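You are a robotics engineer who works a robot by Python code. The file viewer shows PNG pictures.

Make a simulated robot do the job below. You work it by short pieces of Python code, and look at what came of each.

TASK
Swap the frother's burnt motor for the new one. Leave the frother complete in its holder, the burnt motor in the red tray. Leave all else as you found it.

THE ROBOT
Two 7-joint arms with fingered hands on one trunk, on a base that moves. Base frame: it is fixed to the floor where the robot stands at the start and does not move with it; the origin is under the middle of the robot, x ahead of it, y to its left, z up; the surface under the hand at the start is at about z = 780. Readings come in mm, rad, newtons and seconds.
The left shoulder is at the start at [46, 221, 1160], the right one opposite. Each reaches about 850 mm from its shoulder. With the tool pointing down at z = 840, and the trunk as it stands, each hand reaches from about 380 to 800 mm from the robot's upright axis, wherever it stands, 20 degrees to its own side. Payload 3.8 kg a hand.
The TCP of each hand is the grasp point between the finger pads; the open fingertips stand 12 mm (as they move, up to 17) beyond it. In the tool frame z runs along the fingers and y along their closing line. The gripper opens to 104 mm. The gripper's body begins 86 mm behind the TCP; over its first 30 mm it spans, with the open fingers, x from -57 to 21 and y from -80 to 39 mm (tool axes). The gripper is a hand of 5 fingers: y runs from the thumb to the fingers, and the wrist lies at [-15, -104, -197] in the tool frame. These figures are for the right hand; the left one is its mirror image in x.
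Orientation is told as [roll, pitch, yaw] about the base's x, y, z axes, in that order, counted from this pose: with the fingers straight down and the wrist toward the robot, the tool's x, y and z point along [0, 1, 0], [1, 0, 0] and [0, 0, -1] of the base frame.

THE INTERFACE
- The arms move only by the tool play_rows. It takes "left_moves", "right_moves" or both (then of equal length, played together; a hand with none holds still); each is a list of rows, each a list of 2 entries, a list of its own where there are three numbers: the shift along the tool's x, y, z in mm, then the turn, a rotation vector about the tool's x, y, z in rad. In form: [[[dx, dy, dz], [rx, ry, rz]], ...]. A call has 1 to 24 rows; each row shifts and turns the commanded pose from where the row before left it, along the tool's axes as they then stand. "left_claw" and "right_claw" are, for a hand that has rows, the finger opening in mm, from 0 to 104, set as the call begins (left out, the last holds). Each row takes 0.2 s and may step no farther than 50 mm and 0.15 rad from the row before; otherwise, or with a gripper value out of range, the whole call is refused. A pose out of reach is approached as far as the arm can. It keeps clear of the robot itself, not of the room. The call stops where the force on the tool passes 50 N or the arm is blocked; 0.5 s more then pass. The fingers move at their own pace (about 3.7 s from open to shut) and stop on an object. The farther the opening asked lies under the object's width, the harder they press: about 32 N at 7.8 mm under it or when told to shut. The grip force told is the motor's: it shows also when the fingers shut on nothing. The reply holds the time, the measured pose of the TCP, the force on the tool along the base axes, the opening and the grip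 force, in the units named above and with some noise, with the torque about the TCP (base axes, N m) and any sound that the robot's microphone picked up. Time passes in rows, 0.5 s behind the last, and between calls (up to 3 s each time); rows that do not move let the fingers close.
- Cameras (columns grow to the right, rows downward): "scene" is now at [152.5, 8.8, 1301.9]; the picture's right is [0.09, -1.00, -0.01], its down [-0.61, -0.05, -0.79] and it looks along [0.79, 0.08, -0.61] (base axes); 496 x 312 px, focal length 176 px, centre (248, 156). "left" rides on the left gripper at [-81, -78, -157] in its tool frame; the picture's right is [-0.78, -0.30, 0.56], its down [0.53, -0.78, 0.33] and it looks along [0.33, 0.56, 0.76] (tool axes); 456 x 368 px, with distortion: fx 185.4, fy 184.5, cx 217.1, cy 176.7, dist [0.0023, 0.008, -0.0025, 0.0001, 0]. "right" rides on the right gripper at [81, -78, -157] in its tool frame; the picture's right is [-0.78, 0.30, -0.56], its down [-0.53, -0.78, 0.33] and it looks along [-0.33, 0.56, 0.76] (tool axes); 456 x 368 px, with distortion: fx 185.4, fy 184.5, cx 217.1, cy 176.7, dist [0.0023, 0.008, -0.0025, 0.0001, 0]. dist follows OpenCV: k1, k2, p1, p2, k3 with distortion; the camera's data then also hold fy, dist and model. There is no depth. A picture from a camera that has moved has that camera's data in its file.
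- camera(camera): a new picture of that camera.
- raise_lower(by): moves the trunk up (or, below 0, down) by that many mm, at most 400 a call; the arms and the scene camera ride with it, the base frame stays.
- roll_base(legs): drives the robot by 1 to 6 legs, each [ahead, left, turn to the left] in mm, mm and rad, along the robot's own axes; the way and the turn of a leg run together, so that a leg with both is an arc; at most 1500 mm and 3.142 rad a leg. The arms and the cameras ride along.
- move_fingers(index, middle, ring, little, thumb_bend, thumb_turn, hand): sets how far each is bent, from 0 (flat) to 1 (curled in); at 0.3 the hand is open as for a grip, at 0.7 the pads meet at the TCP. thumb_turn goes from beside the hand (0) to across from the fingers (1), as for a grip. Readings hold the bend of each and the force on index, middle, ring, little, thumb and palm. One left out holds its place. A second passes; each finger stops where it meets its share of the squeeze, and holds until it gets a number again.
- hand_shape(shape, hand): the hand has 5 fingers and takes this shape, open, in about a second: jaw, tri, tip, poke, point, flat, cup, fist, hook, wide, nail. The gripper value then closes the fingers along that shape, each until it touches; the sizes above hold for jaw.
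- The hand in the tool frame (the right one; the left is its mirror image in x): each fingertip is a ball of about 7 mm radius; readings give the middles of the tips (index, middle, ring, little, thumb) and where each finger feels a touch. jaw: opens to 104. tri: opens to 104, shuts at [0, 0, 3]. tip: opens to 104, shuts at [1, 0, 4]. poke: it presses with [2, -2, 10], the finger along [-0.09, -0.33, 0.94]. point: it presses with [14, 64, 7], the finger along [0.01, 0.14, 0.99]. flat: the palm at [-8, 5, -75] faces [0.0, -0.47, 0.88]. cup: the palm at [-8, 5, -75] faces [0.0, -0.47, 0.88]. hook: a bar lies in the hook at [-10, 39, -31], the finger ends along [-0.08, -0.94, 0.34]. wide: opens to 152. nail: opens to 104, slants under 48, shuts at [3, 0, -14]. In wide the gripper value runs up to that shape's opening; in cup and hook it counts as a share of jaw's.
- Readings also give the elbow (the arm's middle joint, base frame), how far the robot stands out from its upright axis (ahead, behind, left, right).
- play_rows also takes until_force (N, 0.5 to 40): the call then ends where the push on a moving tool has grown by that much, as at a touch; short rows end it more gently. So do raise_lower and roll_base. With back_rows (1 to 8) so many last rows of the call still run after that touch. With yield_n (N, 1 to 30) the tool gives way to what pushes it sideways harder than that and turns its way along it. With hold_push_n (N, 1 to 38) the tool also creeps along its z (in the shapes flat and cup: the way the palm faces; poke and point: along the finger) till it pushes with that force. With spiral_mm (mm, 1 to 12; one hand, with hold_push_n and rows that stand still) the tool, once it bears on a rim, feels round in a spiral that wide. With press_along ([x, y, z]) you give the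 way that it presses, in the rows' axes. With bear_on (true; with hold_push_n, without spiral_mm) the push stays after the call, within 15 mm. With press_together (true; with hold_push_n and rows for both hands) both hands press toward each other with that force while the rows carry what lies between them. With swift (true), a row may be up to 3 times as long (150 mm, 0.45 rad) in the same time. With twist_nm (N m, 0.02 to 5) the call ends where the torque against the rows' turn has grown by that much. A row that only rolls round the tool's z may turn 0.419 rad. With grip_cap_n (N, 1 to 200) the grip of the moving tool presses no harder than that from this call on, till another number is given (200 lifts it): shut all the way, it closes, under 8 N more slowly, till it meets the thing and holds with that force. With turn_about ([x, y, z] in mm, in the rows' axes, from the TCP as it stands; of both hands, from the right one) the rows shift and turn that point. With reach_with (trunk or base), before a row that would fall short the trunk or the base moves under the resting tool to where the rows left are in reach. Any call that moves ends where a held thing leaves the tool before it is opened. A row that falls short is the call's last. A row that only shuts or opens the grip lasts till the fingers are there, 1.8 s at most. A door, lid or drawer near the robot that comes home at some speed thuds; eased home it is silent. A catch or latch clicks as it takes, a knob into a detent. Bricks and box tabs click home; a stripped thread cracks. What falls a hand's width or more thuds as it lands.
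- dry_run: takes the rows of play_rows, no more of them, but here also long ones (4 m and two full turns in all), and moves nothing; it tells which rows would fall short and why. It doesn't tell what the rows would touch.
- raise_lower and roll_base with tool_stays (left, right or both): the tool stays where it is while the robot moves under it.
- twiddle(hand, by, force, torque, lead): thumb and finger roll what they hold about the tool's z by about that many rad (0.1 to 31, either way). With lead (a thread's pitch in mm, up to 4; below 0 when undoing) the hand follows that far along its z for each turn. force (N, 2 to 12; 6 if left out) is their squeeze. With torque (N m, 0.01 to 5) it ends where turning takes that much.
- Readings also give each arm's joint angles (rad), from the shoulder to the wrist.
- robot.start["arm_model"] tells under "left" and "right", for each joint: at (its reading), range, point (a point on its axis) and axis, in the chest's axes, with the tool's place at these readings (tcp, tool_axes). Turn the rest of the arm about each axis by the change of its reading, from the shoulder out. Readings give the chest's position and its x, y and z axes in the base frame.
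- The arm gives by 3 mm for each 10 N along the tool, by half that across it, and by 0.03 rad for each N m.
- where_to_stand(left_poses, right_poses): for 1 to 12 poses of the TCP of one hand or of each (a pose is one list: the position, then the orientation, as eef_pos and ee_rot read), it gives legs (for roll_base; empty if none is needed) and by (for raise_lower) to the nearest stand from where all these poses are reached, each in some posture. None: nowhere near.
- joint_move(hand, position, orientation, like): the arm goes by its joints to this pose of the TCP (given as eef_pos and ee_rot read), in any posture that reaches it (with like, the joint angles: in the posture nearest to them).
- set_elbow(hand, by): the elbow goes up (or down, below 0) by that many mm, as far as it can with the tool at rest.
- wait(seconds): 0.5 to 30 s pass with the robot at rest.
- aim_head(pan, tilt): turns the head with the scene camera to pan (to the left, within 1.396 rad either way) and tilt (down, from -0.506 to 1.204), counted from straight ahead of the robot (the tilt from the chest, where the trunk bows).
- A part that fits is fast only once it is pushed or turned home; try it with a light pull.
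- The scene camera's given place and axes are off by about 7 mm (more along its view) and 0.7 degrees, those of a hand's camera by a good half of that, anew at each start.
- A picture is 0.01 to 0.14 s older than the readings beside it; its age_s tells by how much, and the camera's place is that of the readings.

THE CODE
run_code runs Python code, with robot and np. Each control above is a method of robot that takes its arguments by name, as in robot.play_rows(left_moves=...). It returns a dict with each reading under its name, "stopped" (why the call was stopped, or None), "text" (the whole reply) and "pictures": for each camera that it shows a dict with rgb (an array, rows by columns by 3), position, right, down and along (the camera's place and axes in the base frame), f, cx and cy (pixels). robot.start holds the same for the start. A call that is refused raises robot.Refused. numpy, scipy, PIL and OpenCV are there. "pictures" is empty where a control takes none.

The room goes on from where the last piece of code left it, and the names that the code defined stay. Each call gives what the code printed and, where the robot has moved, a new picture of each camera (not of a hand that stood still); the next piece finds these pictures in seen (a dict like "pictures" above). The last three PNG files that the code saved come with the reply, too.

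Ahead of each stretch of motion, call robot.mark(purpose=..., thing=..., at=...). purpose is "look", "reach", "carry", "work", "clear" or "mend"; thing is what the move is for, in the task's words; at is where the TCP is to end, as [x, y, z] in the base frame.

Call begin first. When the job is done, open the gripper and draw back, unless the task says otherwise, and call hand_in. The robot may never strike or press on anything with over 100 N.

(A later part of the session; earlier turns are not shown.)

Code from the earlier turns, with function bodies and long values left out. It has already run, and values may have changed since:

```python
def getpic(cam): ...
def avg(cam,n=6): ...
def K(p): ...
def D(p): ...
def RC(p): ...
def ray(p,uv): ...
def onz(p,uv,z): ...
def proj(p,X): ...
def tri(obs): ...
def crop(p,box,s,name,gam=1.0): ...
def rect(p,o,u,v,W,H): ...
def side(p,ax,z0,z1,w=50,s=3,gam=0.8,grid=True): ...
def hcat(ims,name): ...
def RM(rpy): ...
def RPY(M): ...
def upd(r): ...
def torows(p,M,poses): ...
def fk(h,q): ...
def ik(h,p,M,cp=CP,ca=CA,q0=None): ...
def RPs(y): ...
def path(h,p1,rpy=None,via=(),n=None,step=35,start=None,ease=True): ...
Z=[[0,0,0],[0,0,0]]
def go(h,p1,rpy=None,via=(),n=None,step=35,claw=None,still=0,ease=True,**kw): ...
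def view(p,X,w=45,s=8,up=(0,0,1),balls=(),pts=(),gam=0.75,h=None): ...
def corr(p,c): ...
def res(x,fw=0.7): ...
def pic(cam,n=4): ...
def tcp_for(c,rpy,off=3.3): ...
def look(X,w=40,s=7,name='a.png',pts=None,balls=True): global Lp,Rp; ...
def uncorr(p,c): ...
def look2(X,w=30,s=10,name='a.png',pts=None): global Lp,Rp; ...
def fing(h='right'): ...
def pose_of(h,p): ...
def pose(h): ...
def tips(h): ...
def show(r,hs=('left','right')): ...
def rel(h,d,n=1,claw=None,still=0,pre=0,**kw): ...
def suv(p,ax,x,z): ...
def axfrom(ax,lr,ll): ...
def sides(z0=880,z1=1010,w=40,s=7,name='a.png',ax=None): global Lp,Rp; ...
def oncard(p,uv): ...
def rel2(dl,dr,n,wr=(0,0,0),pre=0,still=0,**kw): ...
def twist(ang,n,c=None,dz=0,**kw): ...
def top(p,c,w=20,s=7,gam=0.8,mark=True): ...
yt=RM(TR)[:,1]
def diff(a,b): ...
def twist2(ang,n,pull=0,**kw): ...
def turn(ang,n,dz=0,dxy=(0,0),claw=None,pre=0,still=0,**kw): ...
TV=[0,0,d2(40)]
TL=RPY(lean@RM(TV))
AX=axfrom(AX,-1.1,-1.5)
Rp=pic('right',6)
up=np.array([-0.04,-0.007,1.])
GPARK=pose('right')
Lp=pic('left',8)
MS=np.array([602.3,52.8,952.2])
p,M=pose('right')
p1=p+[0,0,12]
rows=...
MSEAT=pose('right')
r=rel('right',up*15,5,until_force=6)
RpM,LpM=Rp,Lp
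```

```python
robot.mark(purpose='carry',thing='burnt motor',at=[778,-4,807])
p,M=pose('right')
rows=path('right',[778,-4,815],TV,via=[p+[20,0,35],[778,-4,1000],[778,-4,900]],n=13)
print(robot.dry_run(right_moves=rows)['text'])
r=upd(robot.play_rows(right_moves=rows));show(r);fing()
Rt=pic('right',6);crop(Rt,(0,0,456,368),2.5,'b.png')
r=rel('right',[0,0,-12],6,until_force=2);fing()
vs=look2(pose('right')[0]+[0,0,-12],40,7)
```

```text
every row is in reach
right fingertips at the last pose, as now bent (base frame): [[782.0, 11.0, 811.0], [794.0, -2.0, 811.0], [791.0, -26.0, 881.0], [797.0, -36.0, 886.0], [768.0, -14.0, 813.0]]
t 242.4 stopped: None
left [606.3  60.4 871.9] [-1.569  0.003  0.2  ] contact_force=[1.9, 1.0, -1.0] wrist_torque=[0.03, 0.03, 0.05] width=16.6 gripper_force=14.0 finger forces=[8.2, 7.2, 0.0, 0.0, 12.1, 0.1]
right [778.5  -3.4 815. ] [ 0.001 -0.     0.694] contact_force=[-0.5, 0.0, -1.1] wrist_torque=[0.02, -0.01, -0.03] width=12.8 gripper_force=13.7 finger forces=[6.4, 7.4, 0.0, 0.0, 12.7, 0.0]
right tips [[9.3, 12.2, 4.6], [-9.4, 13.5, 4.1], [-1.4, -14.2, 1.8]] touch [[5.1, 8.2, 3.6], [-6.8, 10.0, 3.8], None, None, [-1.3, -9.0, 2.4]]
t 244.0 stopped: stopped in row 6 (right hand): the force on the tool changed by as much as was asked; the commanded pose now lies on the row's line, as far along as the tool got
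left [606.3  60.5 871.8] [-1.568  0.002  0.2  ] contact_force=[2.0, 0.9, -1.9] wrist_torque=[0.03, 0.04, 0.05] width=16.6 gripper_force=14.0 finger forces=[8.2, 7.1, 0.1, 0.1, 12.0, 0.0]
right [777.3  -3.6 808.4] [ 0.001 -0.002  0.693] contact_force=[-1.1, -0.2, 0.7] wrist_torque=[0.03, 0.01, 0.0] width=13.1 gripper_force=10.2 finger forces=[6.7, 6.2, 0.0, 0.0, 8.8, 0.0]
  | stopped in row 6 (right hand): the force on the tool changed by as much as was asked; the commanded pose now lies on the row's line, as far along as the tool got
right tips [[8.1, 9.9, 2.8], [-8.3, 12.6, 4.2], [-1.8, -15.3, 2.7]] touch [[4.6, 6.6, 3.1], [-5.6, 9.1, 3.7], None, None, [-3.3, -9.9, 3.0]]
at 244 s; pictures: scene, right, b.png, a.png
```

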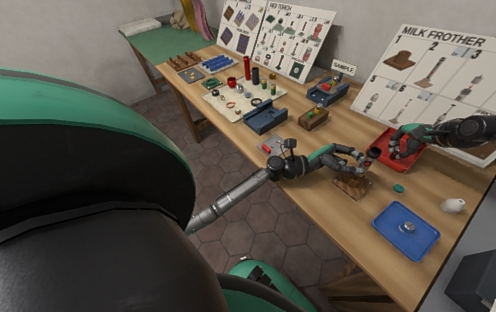

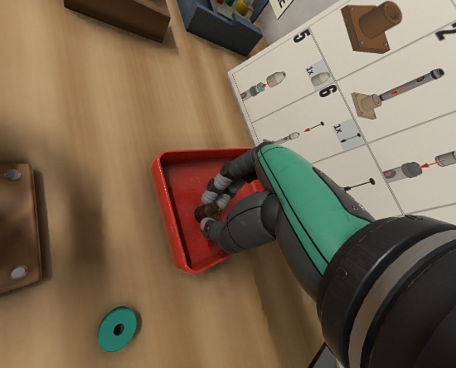

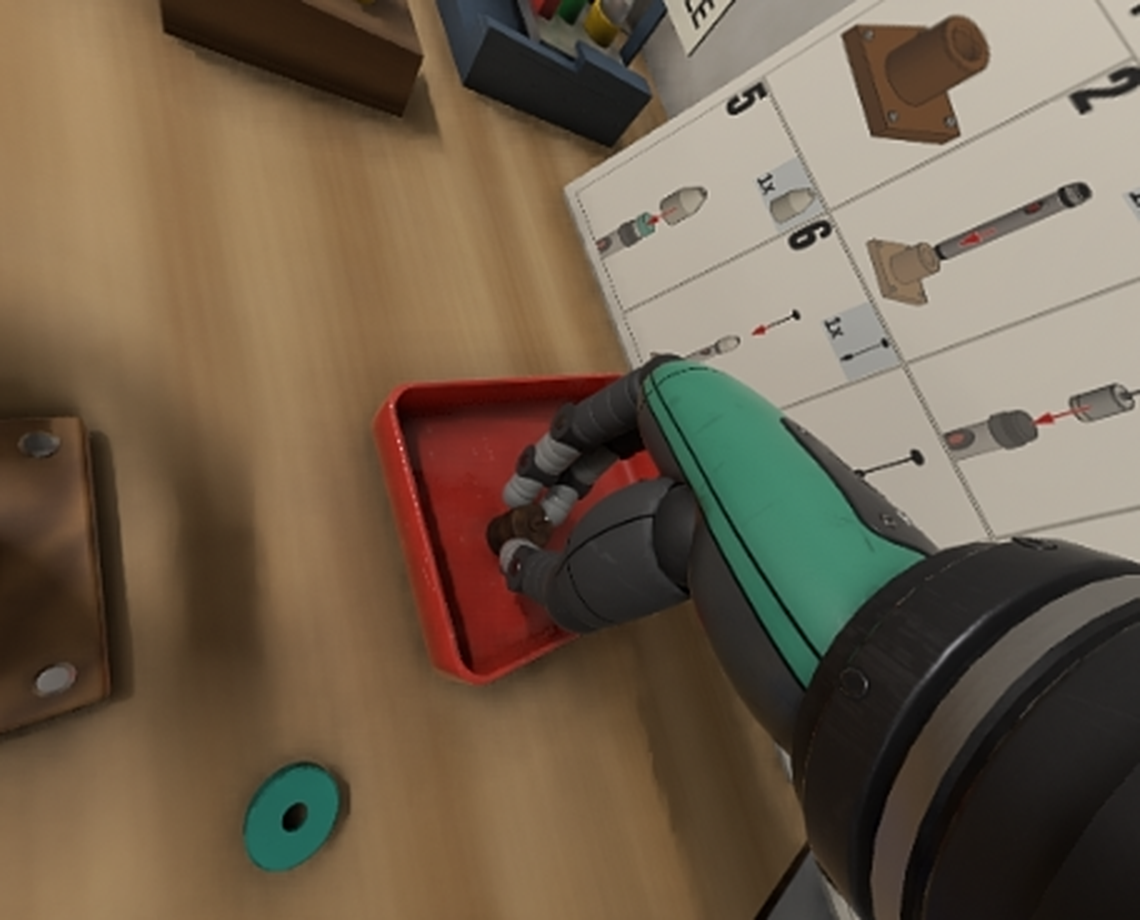

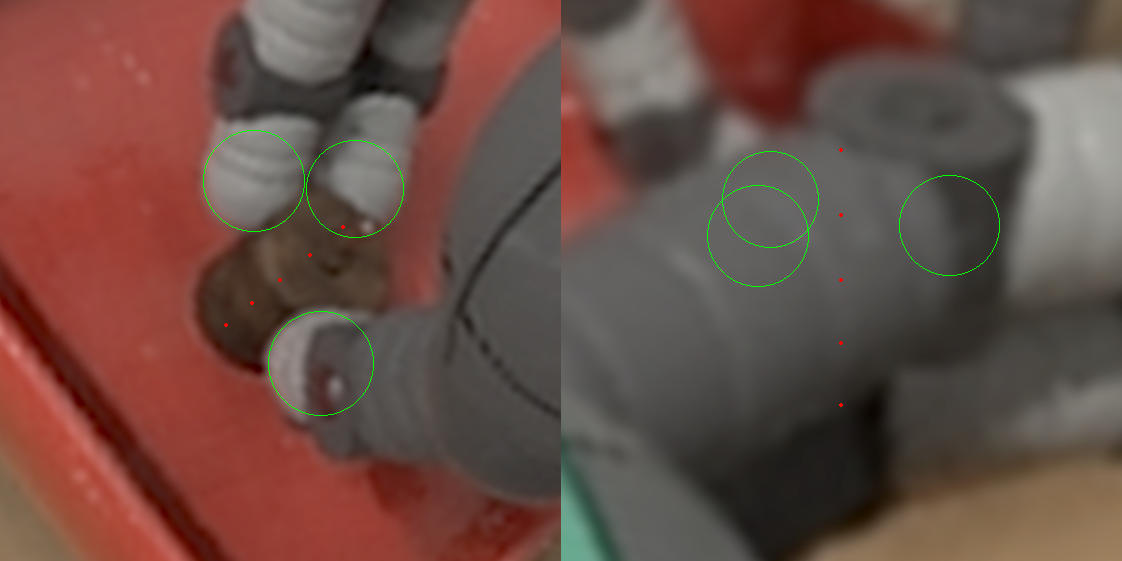

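```python
hcat([top(RpM,[561.3,-95.3,808],20,10),side(LpM,[561.3,-95.3],775,830,20,8)],'b.png')
NM=np.array([561.3,-95.3,807.5])-0.3*yt
robot.mark(purpose='reach',thing='new motor',at=NM.tolist())
p,M=pose('right');p1=p+[0,0,14]
rows=[Z]*3+torows(p,M,[(p+[0,0,4],M),(p1,M)])+path('right',NM+[0,0,10],TV,via=[p1+[0,0,75],[680,-70,900],NM+[0,0,85]],n=13,start=(p1,M))
print(robot.dry_run(right_moves=rows)['text'])
r=upd(robot.play_rows(right_moves=rows,right_claw=36));show(r);fing()
vs=look2([561.3,-95.3,808],30,9)
```

```text
every row is in reach
right fingertips at the last pose, as now bent (base frame): [[564.0, -84.0, 815.0], [577.0, -94.0, 814.0], [575.0, -118.0, 884.0], [581.0, -128.0, 889.0], [552.0, -108.0, 815.0]]
t 249.1 stopped: None
left [606.4  60.4 871.9] [-1.568  0.002  0.2  ] contact_force=[3.7, 1.0, -1.1] wrist_torque=[-0.03, 0.03, 0.02] width=16.6 gripper_force=14.2 finger forces=[8.1, 7.1, 0.0, 0.0, 12.1, 0.1]
right [561.2 -95.3 818.7] [0.004 0.006 0.701] contact_force=[0.8, 0.0, -0.1] wrist_torque=[-0.01, -0.04, 0.01] width=36.4 gripper_force=0.1 finger forces=[0.1, 0.0, 0.0, 0.0, 0.0, 0.0]
right tips [[9.3, 23.5, 2.2], [-10.0, 25.4, 3.8], [0.0, -25.9, 3.2]] touch None
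at 249 s; pictures: scene, right, b.png, a.png
```

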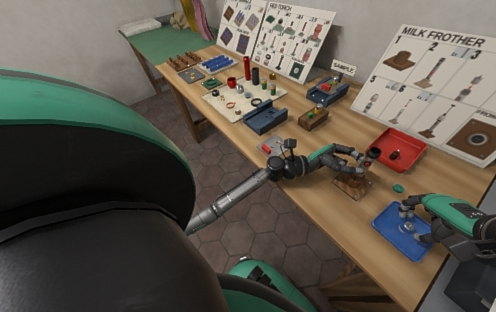

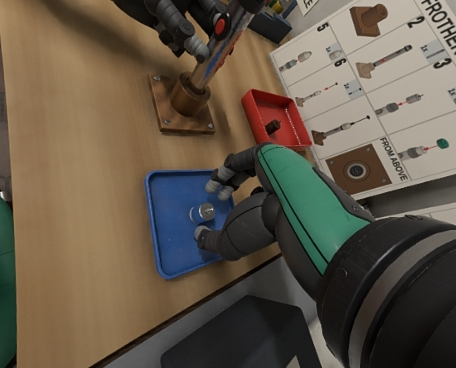

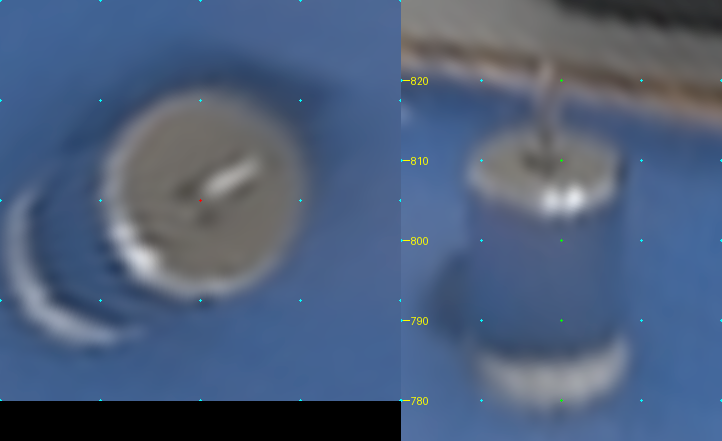

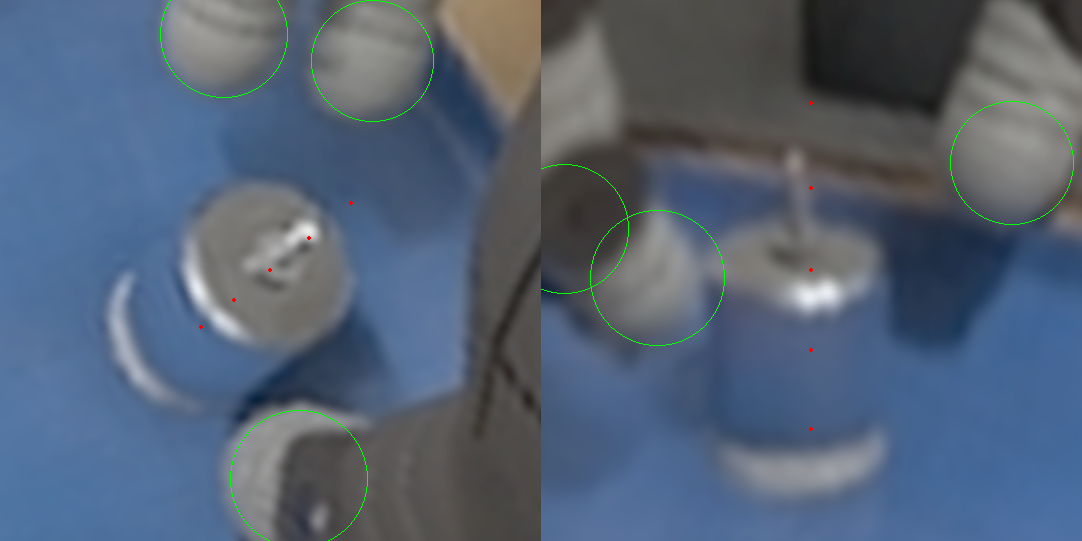

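```python
r=rel('right',[0.5,-0.4,-10],3,claw=8,still=4,grip_cap_n=12);fing()
vs=look2([562,-95.5,809],30,8,'b.png')
assert r['right_gripper_force']>5 and r['right_width']>10
robot.mark(purpose='carry',thing='new motor',at=[602,52.6,952.8])
p,M=pose('right')
r=go('right',[601.5,52.3,972],TL,via=[p+[0,0,120],[570,-70,1030],[600,52,1030],[601,52.3,1000]],n=15);fing()
sides(915,995,35,7,'a.png')
vs=look2([603.4,53,950],30,9,'c.png')
```

```text
t 250.9 stopped: None
left [606.3  60.5 871.9] [-1.568  0.002  0.2  ] contact_force=[2.9, 1.1, -0.4] mean force=[3.3, 1.14, -1.23] wrist_torque=[-0.03, -0.01, 0.05] width=16.6 gripper_force=14.0 finger forces=[8.2, 7.1, 0.0, 0.0, 11.8, 0.0]
right [561.9 -95.2 809.5] [0.003 0.002 0.701] contact_force=[0.0, -0.6, 2.5] mean force=[-0.26, -0.16, 2.15] wrist_torque=[0.04, -0.05, -0.01] width=15.6 gripper_force=12.3 finger forces=[5.3, 3.9, 0.0, 0.1, 9.4, 0.1]
right tips [[9.4, 13.6, 4.0], [-9.7, 13.5, 2.8], [0.6, -13.6, 1.5]] touch [[7.1, 9.1, 4.2], [-5.2, 9.1, 2.9], None, None, [-0.1, -8.1, 2.0]]
t 254.3 stopped: None
left [606.3  60.3 871.9] [-1.568  0.002  0.2  ] contact_force=[3.4, 0.9, -0.3] wrist_torque=[-0.02, 0.05, 0.07] width=16.6 gripper_force=13.6 finger forces=[8.2, 7.0, 0.0, 0.1, 11.9, 0.1]
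right [601.9  51.1 969.4] [-0.027 -0.037  0.696] contact_force=[-0.7, -0.3, -0.2] wrist_torque=[-0.03, 0.0, 0.01] width=15.6 gripper_force=11.6 finger forces=[6.4, 4.1, 0.0, 0.0, 9.5, 0.0]
right tips [[9.5, 14.5, 2.5], [-9.7, 13.5, 2.8], [0.6, -13.6, 1.5]] touch [[6.3, 9.7, 4.0], [-5.2, 9.3, 2.7], None, None, [1.1, -8.5, 2.0]]
at 254 s; pictures: scene, right, b.png, a.png, c.png
```

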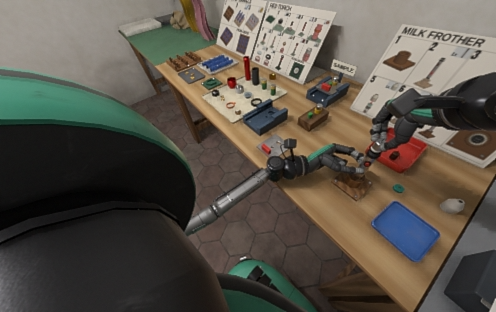

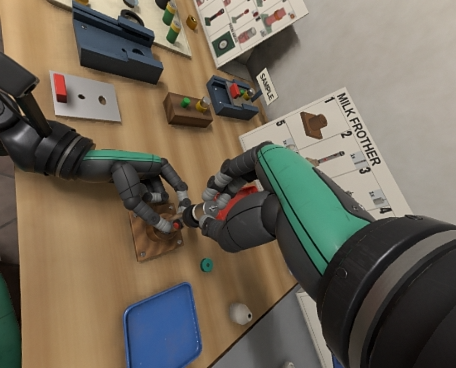

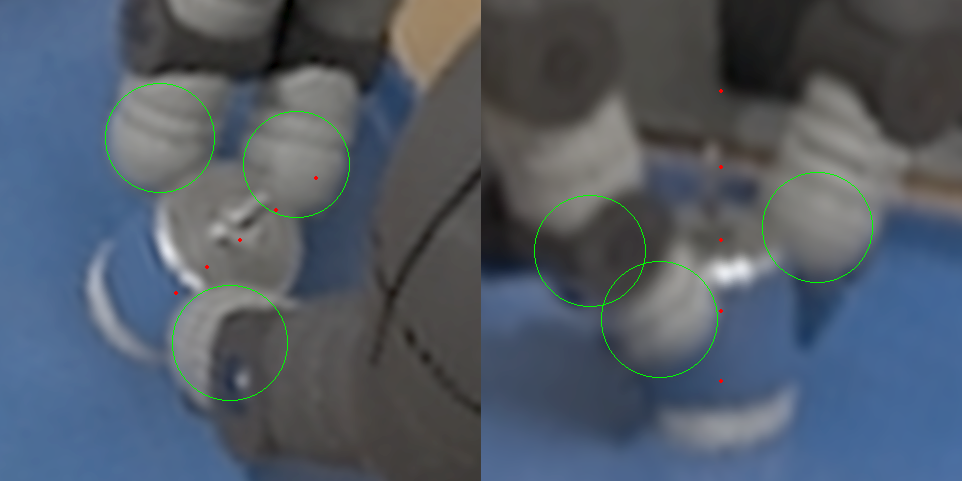

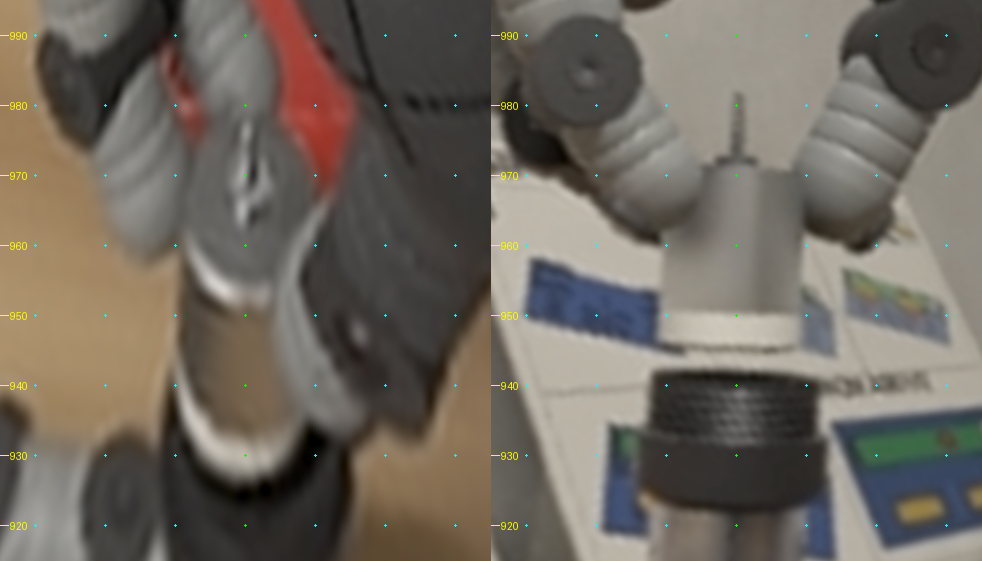

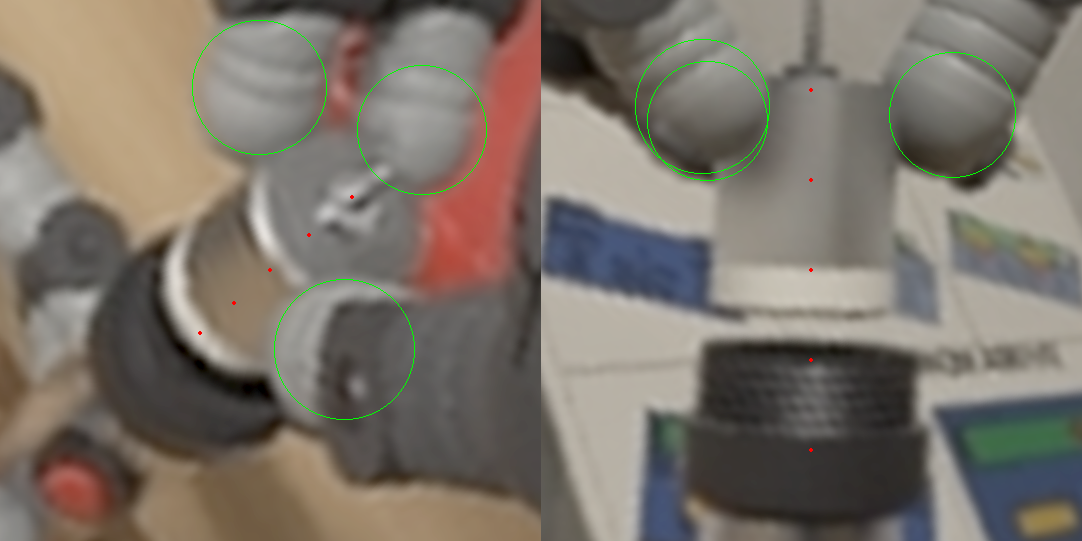

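```python
p,M=pose('right');p1=p+[0,-1.2,-1.5]
rows=torows(p,M,[(p1,M)]+[(p1-up*d,M) for d in np.linspace(1.5,18,9)])
r=upd(robot.play_rows(right_moves=rows,until_force=3));show(r);fing()
sides(915,995,35,7,'a.png')
```

```text
t 257.1 stopped: stopped in row 10 (right hand): the force on the tool changed by as much as was asked; the commanded pose now lies on the row's line, as far along as the tool got
left [606.6  60.6 871.9] [-1.568  0.003  0.199] contact_force=[1.1, 0.0, -1.8] wrist_torque=[0.0, 0.03, 0.02] width=16.6 gripper_force=14.0 finger forces=[7.5, 6.4, 0.0, 0.0, 12.7, 0.1]
right [602.5  50.4 953.4] [-0.026 -0.038  0.699] contact_force=[-0.4, 0.1, 0.8] wrist_torque=[0.01, -0.05, -0.04] width=14.0 gripper_force=12.0 finger forces=[5.8, 3.0, 0.1, 0.0, 8.8, 0.0]
  | stopped in row 10 (right hand): the force on the tool changed by as much as was asked; the commanded pose now lies on the row's line, as far along as the tool got
right tips [[9.0, 14.0, 4.4], [-10.1, 13.4, 4.7], [0.8, -12.5, 1.5]] touch [[6.9, 10.2, 4.2], [-6.6, 9.0, 4.3], None, None, [0.7, -8.4, 1.8]]
at 257 s; pictures: scene, right, a.png
```

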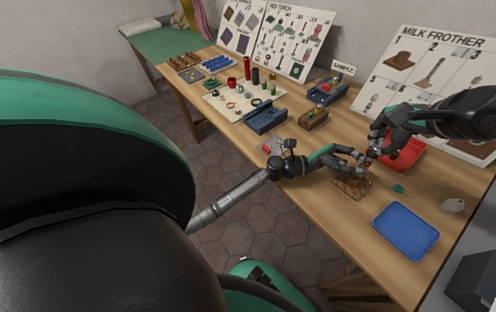

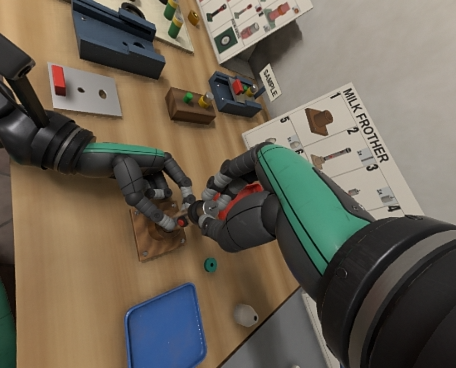

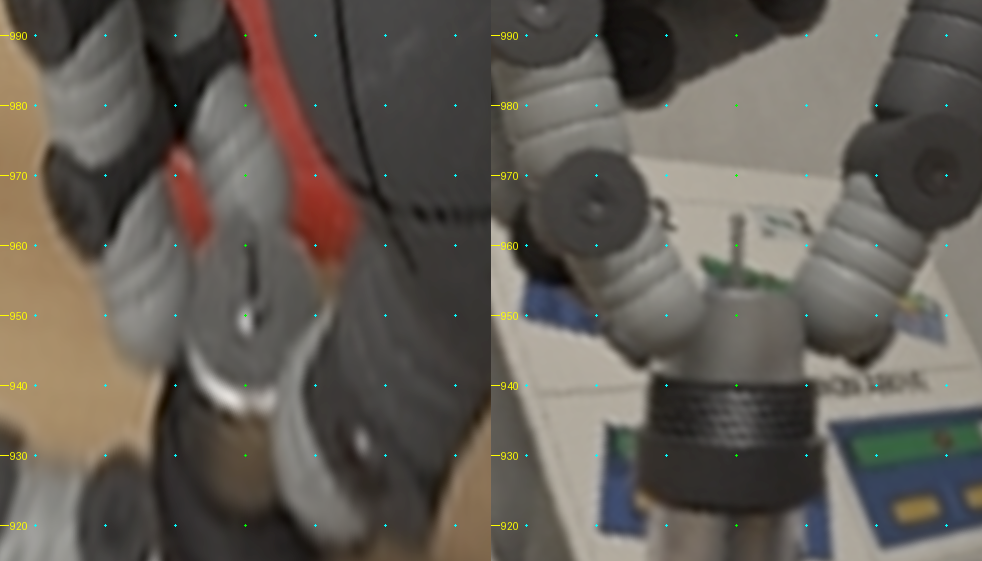

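```python
G=GPARK[0].copy()
robot.mark(purpose='reach',thing="frother's green motor cap",at=G.tolist())
p,M=pose('right');p1=p+up*14
rows=[Z]*3+torows(p,M,[(p+up*4,M),(p1,M)])+path('right',G+[0,0,7],TV,via=[p1+[0,0,35],[674,-54,1040],[674,-54,900]],n=14,start=(p1,M))
r=upd(robot.play_rows(right_moves=rows,right_claw=38));show(r);fing()
vs=look2([674.5,-54,790.5],32,8)
hcat([top(Rt,[674.5,-54,790.5],20,10),top(Rp,[674.5,-54,790.5],20,10),side(Lp,AX,915,975,25,8)],'b.png')
```

```text
t 262.3 stopped: None
left [606.4  60.7 871.5] [-1.571  0.003  0.196] contact_force=[0.8, 1.0, -2.5] wrist_torque=[-0.02, 0.0, 0.02] width=16.6 gripper_force=13.9 finger forces=[7.4, 6.4, 0.0, 0.1, 12.8, 0.0]
right [673.8 -54.8 797.4] [0.003 0.    0.701] contact_force=[0.8, -1.0, -0.5] wrist_torque=[0.0, 0.01, 0.0] width=38.2 gripper_force=0.1 finger forces=[0.0, 0.1, 0.0, 0.0, 0.0, 0.0]
right tips [[9.1, 26.1, 4.4], [-9.1, 25.7, 4.4], [0.2, -26.5, 3.3]] touch None
at 262 s; pictures: scene, right, a.png, b.png
```

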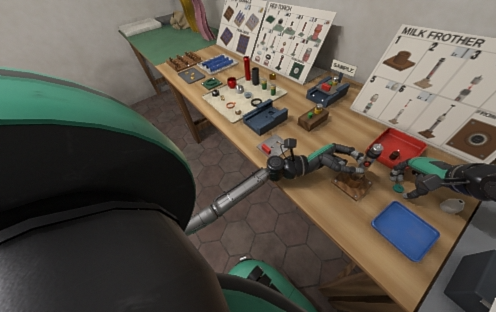

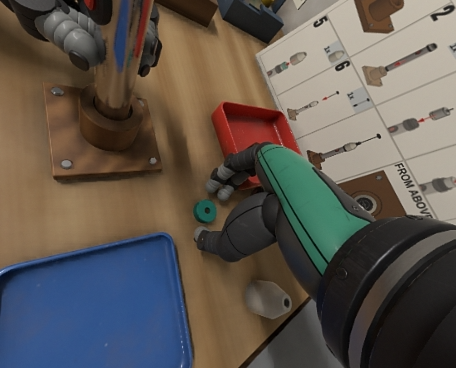

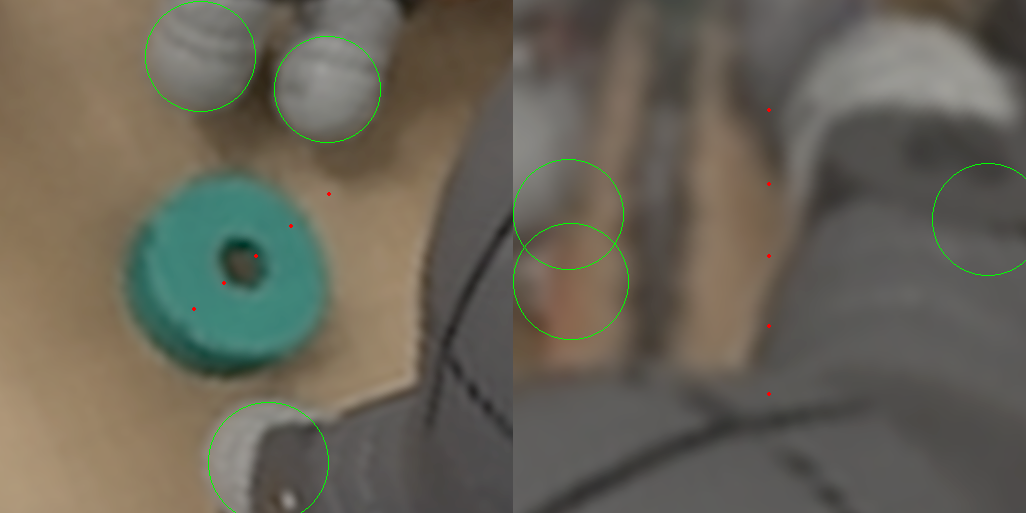

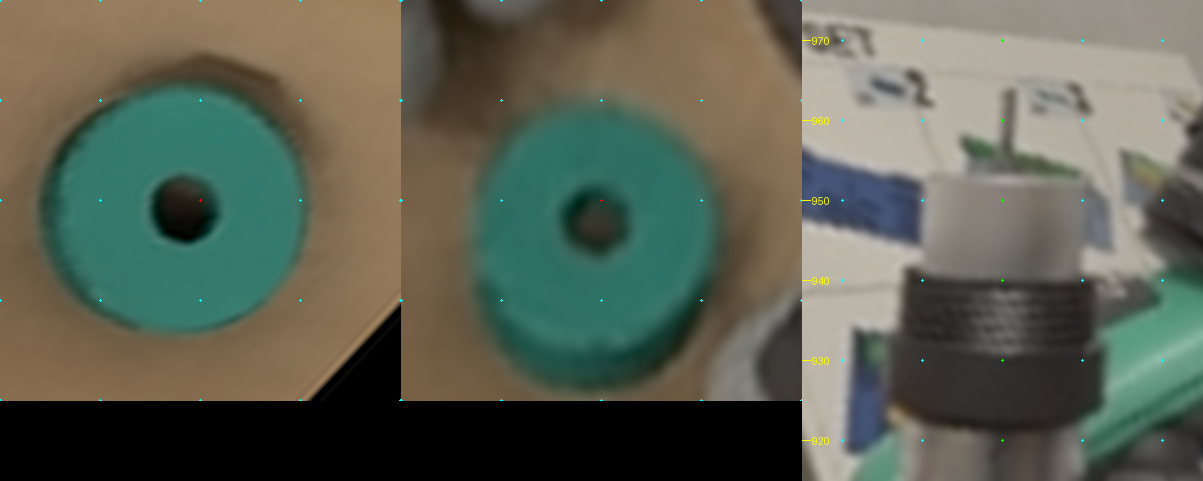

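```python
r=rel('right',[-0.4,1.0,-6.2],2,claw=10,still=5,grip_cap_n=11);fing()
vs=look2([673.6,-53.2,789.5],30,8,'b.png')
assert r['right_gripper_force']>4 and r['right_width']>15
robot.mark(purpose='carry',thing="frother's green motor cap",at=[602.1,52.3,957.5])
p,M=pose('right')
r=go('right',[601.7,52.0,972],TL,via=[p+[0,0,120],[674,-54,1030],[600,52,1030],[601,52,1000]],n=15);fing()
sides(915,995,35,7,'a.png')
vs=look2([603.0,52.6,955],30,9,'c.png')
```

```text
t 264.1 stopped: None
left [606.3  60.7 871.4] [-1.572  0.002  0.197] contact_force=[2.6, 0.9, -0.4] mean force=[1.84, 0.85, -1.21] wrist_torque=[-0.01, 0.01, 0.01] width=16.6 gripper_force=13.9 finger forces=[7.8, 6.8, 0.0, 0.1, 12.3, 0.1]
right [674.3 -52.5 793.4] [ 0.002 -0.002  0.699] contact_force=[-0.3, -0.6, 4.4] mean force=[0.02, -0.42, 3.55] wrist_torque=[-0.03, -0.01, -0.02] width=18.3 gripper_force=5.0 finger forces=[3.0, 1.9, 0.0, 0.1, 5.4, 0.0]
right tips [[9.0, 15.0, 3.4], [-7.3, 14.0, 3.3], [-0.2, -18.0, 1.6]] touch [[6.4, 10.6, 4.4], [-6.3, 9.9, 4.7], None, None, [1.5, -13.4, 4.5]]
t 265.3 stopped: stopped in row 4 (right hand): the held thing left the tool; the commanded pose is now the measured one
left [606.3  60.6 871.2] [-1.571  0.002  0.197] contact_force=[2.5, 1.3, -0.3] wrist_torque=[0.01, 0.04, 0.04] width=16.6 gripper_force=13.8 finger forces=[7.9, 6.9, 0.1, 0.0, 12.2, 0.0]
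right [673.7 -52.3 839.1] [-0.003 -0.005  0.699] contact_force=[-0.8, -0.3, 0.9] wrist_torque=[-0.01, 0.04, 0.0] width=11.5 gripper_force=0.0 finger forces=[0.1, 0.0, 0.0, 0.0, 0.0, 0.0]
  | stopped in row 4 (right hand): the held thing left the tool; the commanded pose is now the measured one
right tips [[8.7, 11.1, 3.6], [-9.0, 12.2, 4.2], [0.7, -12.8, 3.4]] touch None
at 265 s; pictures: scene, right, b.png, a.png, c.png
```

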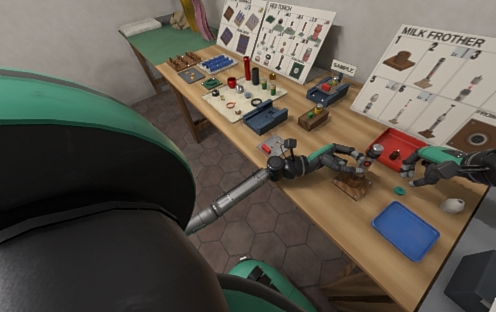

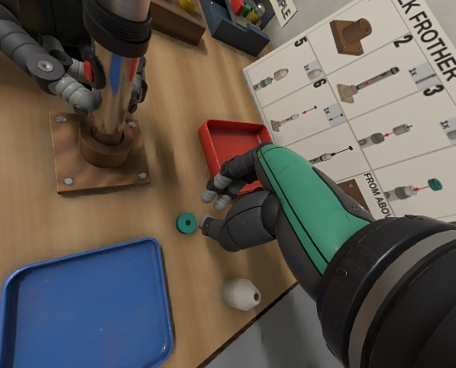

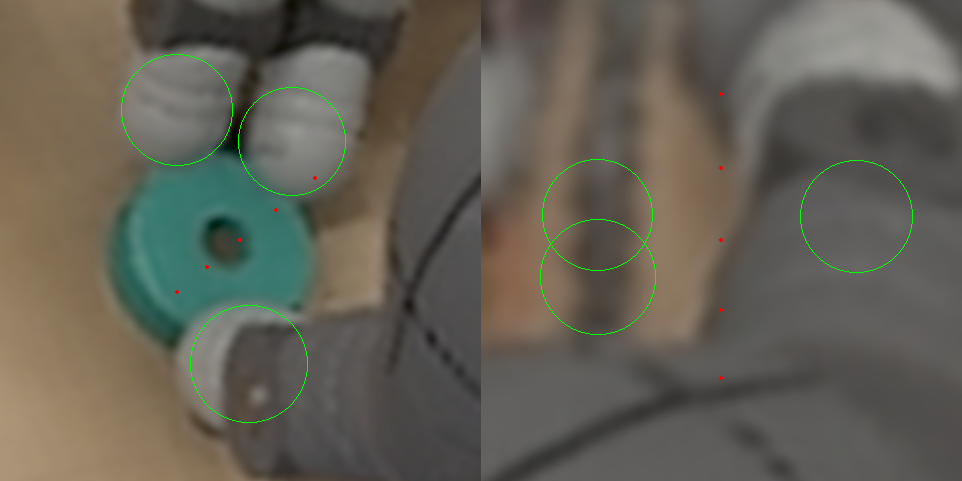

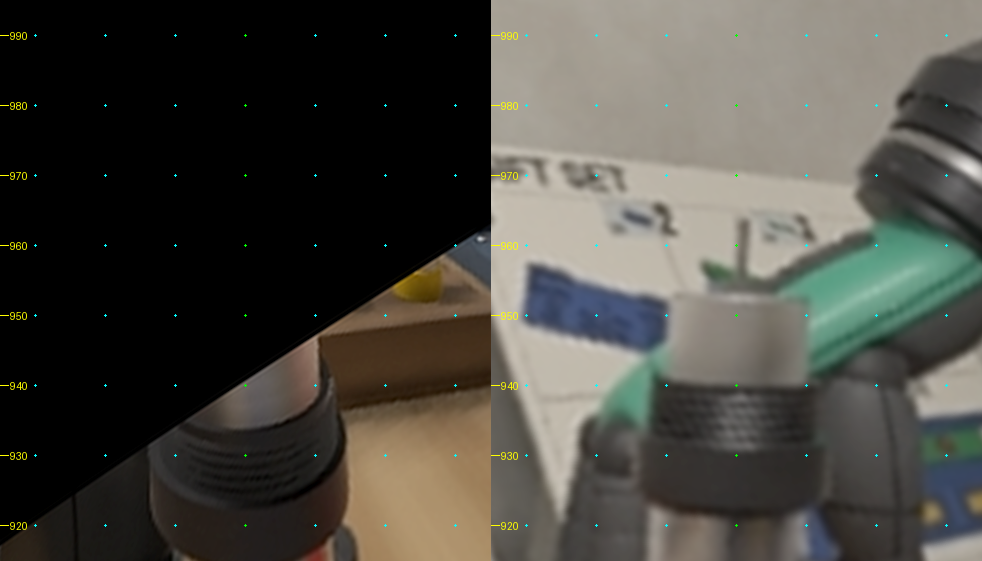

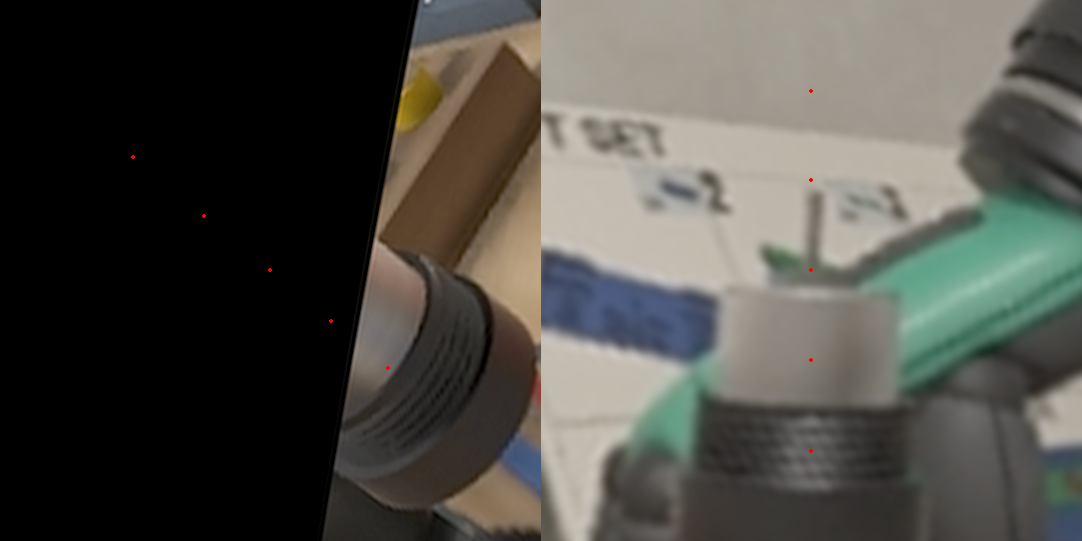

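```python
hcat([top(Rp,[673.6,-53.2,789],20,10)],'c.png')
robot.mark(purpose='mend',thing="frother's green motor cap",at=[673.2,-53.5,790])
r=go('right',[673.2,-53.5,794],TV,n=4,claw=38)
r=rel('right',[0,0,-5.5],4,until_force=1.8);fing()
vs=look2([673.6,-53.2,789],32,8,'a.png')
hcat([top(Rp,[673.6,-53.2,789],20,10)],'b.png')
```

```text
t 266.6 stopped: None
left [606.3  60.6 871.2] [-1.571  0.002  0.197] contact_force=[2.9, 1.4, 0.5] wrist_torque=[-0.01, -0.03, 0.0] width=16.6 gripper_force=13.8 finger forces=[7.8, 6.8, 0.1, 0.0, 12.2, 0.0]
right [673.2 -51.9 792.5] [-0.001 -0.002  0.698] contact_force=[-0.8, 0.6, -0.3] wrist_torque=[-0.01, -0.03, 0.01] width=38.7 gripper_force=0.0 finger forces=[0.0, 0.0, 0.0, 0.0, 0.0, 0.0]
t 267.7 stopped: stopped in row 3 (right hand): the force on the tool changed by as much as was asked; the commanded pose now lies on the row's line, as far along as the tool got
left [606.3  60.6 871.2] [-1.571  0.002  0.197] contact_force=[2.8, 1.3, -1.0] wrist_torque=[-0.02, 0.03, 0.06] width=16.6 gripper_force=14.7 finger forces=[8.0, 6.9, 0.0, 0.0, 11.9, 0.0]
right [673.3 -52.  792.6] [-0.001 -0.002  0.699] contact_force=[0.0, 0.2, 2.7] wrist_torque=[-0.04, 0.05, 0.03] width=37.5 gripper_force=0.1 finger forces=[0.0, 0.0, 0.0, 0.0, 2.6, 0.1]
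  | stopped in row 3 (right hand): the force on the tool changed by as much as was asked; the commanded pose now lies on the row's line, as far along as the tool got
right tips [[9.2, 25.4, 4.0], [-8.5, 25.8, 4.2], [-0.1, -27.4, 2.5]] touch [None, None, None, None, [4.4, -29.8, 12.0]]
at 268 s; pictures: scene, right, c.png, a.png, b.png
```

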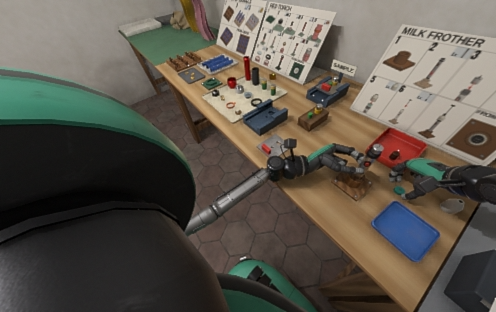

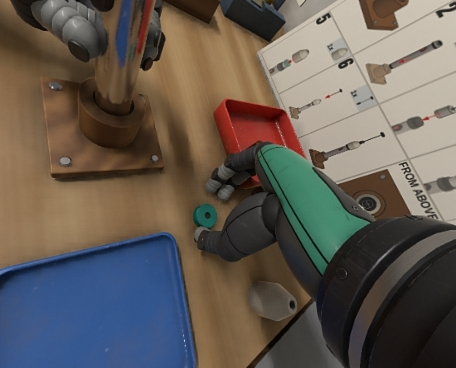

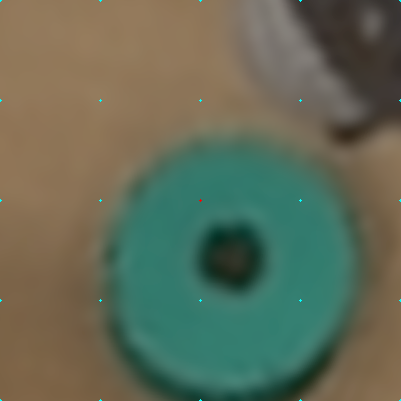

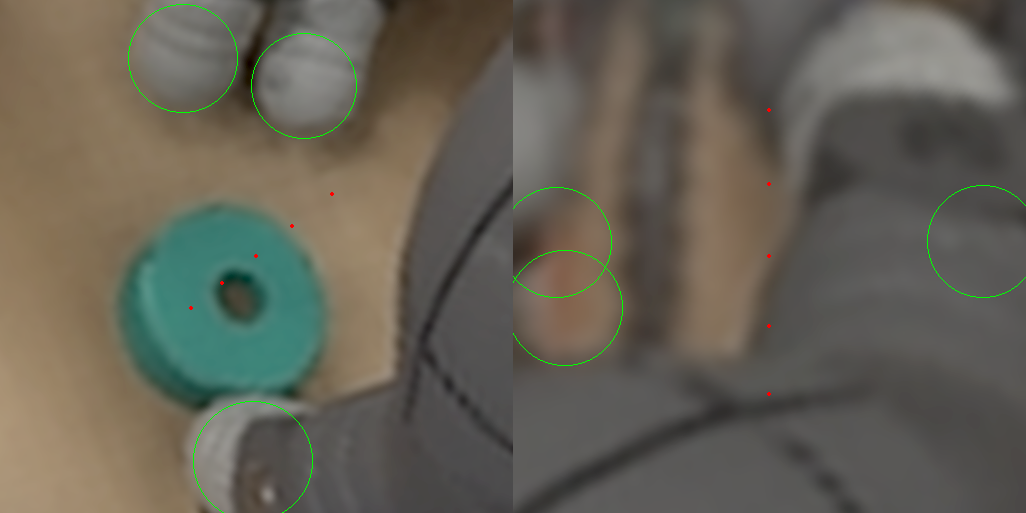

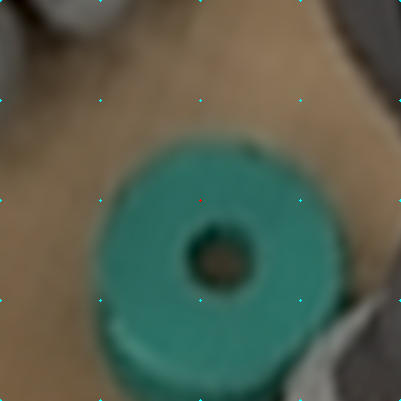

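```python
p,M=pose('right');ds=np.cumsum([[-2.7,-1.8,1.5],[-2.8,-1.8,-0.5],[0,0,-1],[0,0,-1],[0,0,-1]],axis=0)
r=upd(robot.play_rows(right_moves=torows(p,M,[(p+d,M) for d in ds]),right_claw=32));show(r);fing()
vs=look2([667.8,-55.5,789],32,8,'b.png')
r=rel('right',[0,0,-0.3],1,claw=10,still=5,grip_cap_n=10);fing()
vs=look2([667.8,-55.5,789],32,8,'a.png')
```

```text
t 269.2 stopped: None
left [606.1  60.7 871.1] [-1.571  0.003  0.198] contact_force=[2.4, 1.2, 0.2] wrist_torque=[-0.03, 0.05, 0.02] width=16.4 gripper_force=14.6 finger forces=[8.0, 6.7, 0.0, 0.0, 11.5, 0.0]
right [667.9 -57.9 792.6] [-0.001 -0.004  0.699] contact_force=[0.7, 0.1, 4.7] wrist_torque=[-0.08, 0.1, 0.02] width=33.5 gripper_force=0.0 finger forces=[0.0, 0.1, 0.1, 0.0, 4.3, 0.1]
right tips [[8.3, 23.3, 4.3], [-9.6, 23.3, 4.2], [-0.2, -26.0, 3.2]] touch [None, None, None, None, [4.8, -28.8, 12.1]]
t 271.3 stopped: None
left [606.1  60.6 871.1] [-1.571  0.003  0.198] contact_force=[3.5, 1.5, -0.8] mean force=[3.14, 1.29, -0.07] wrist_torque=[0.03, 0.07, 0.08] width=16.5 gripper_force=13.9 finger forces=[8.1, 7.0, 0.1, 0.0, 11.6, 0.0]
right [667.8 -58.8 791.7] [-0.002  0.001  0.699] contact_force=[-1.9, -1.3, 4.8] mean force=[-1.16, -1.17, 5.33] wrist_torque=[-0.06, 0.1, -0.01] width=18.4 gripper_force=10.0 finger forces=[4.1, 4.1, 0.1, 0.0, 12.3, 0.0]
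right tips [[8.6, 16.0, 3.7], [-9.1, 12.8, 3.1], [0.3, -16.9, 3.0]] touch [[7.1, 11.8, 4.6], [-5.6, 9.9, 4.3], None, None, [1.7, -14.4, 7.5]]
at 271 s; pictures: scene, right, b.png, a.png
```

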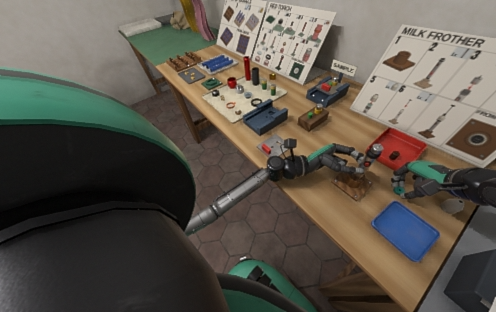

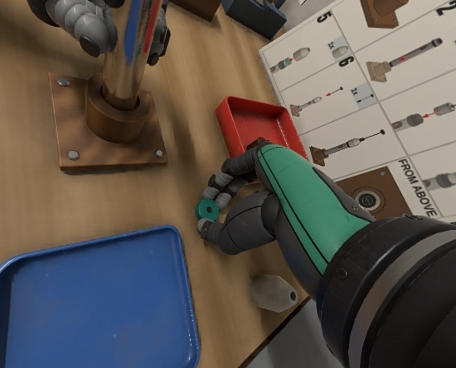

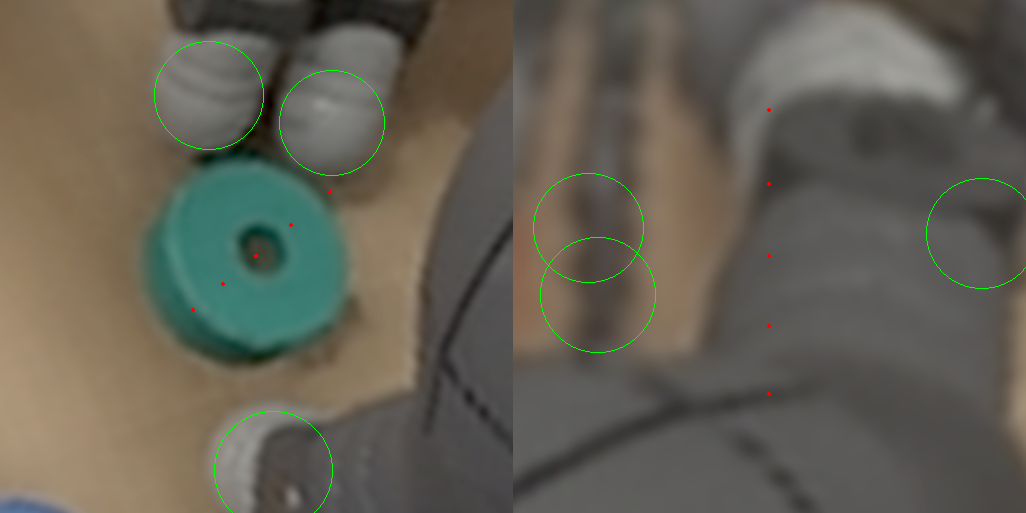

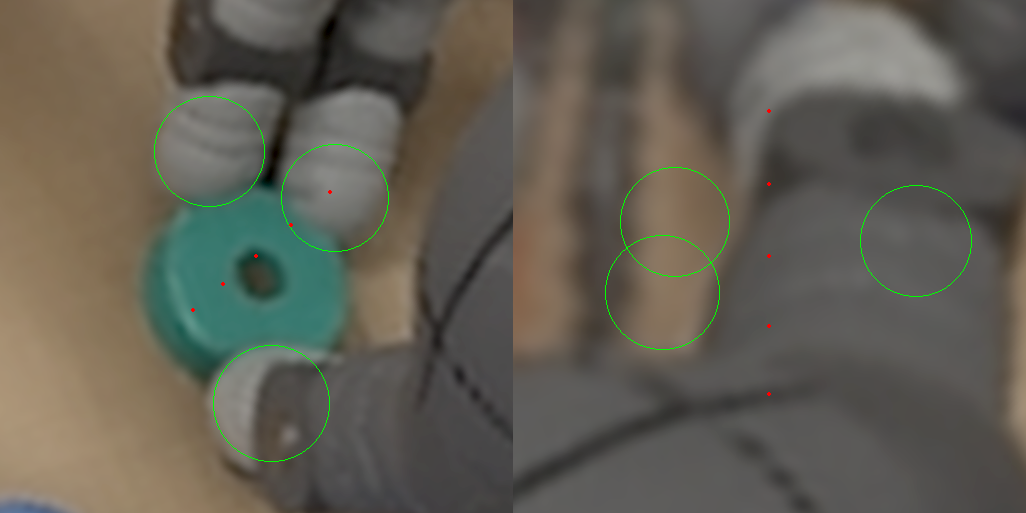

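```python
robot.mark(purpose='carry',thing="frother's green motor cap",at=[602.1,52.3,957.5])
r=rel('right',[0,0,10],3);fing()
vs=look2(pose('right')[0]+[0,0,-6],35,8,'a.png')
```

```text
t 272.4 stopped: None
left [606.3  60.5 871.1] [-1.571  0.003  0.197] contact_force=[2.9, 0.6, -0.8] wrist_torque=[0.0, 0.03, 0.04] width=16.4 gripper_force=13.2 finger forces=[7.7, 6.9, 0.1, 0.1, 12.2, 0.1]
right [666.6 -57.9 799.7] [-0.002 -0.     0.7  ] contact_force=[-0.2, -0.3, 0.2] wrist_torque=[0.01, -0.04, -0.01] width=17.3 gripper_force=7.3 finger forces=[1.5, 1.1, 0.0, 0.0, 2.7, 0.1]
right tips [[8.0, 14.5, 3.1], [-9.4, 13.2, 3.2], [-0.1, -11.2, 2.0]] touch [[7.5, 10.7, 4.9], [-5.0, 8.7, 8.1], None, None, [1.2, -12.3, 10.1]]
at 272 s; pictures: scene, right, a.png
```

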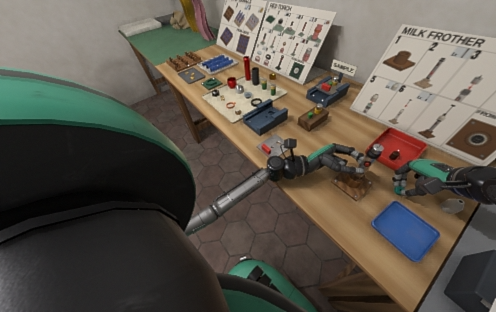

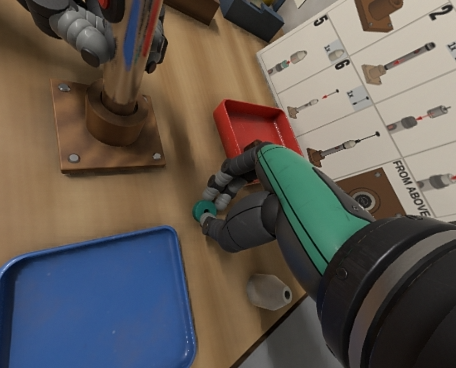

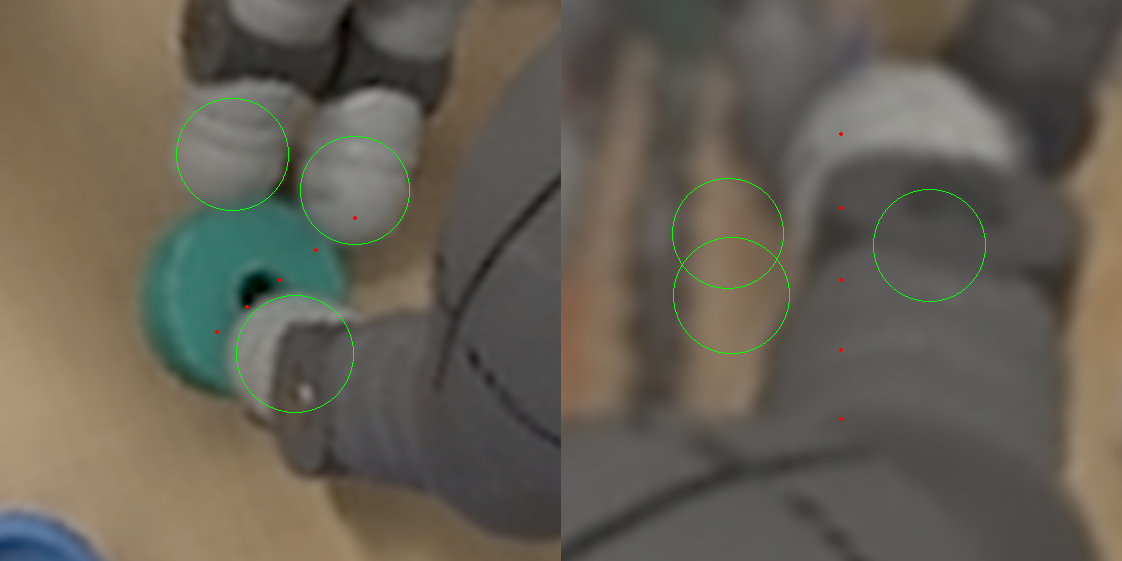

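```python
robot.mark(purpose='mend',thing="frother's green motor cap",at=[667,-58,815])
r=rel('right',[0,0,18],3,claw=38,pre=3)
r=upd(robot.hand_shape(shape='nail',hand='right'));show(r);print(r['right_fingertips'])
Rp=pic('right');crop(Rp,(0,0,456,368),2.5,'b.png')
hcat([top(Rp,[667,-58,789],25,10)],'a.png')
```

```text
t 275.2 stopped: None
left [606.3  60.6 871. ] [-1.571  0.003  0.197] contact_force=[2.0, 1.5, 0.2] wrist_torque=[-0.07, 0.02, 0.01] width=16.5 gripper_force=14.1 finger forces=[7.9, 6.9, 0.0, 0.1, 12.3, 0.0]
right [667.6 -57.  817.2] [0.001 0.    0.7  ] contact_force=[-0.1, 0.5, -0.2] wrist_torque=[-0.02, -0.01, -0.02] width=39.1 gripper_force=0.1 finger forces=[0.1, 0.1, 0.0, 0.1, 0.0, 0.1]
t 276.1 stopped: None
left [606.3  60.6 871. ] [-1.571  0.003  0.197] contact_force=[2.2, 1.2, -0.2] wrist_torque=[-0.01, 0.01, 0.01] width=16.5 gripper_force=13.6 finger forces=[7.9, 7.1, 0.0, 0.1, 12.2, 0.1]
right [667.5 -56.9 817. ] [0.001 0.    0.7  ] contact_force=[-0.5, 0.4, 0.5] wrist_torque=[0.02, 0.05, 0.02] width=91.0 gripper_force=0.0 finger forces=[0.0, 0.1, 0.1, 0.0, 0.0, 0.0]
[[2.2, 59.6, 1.6], [-10.6, -3.5, -44.3], [-25.7, -6.6, -55.2], [-37.1, -8.4, -62.2], [0.2, -59.0, 1.6]]
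at 277 s; pictures: scene, right, b.png, a.png
```

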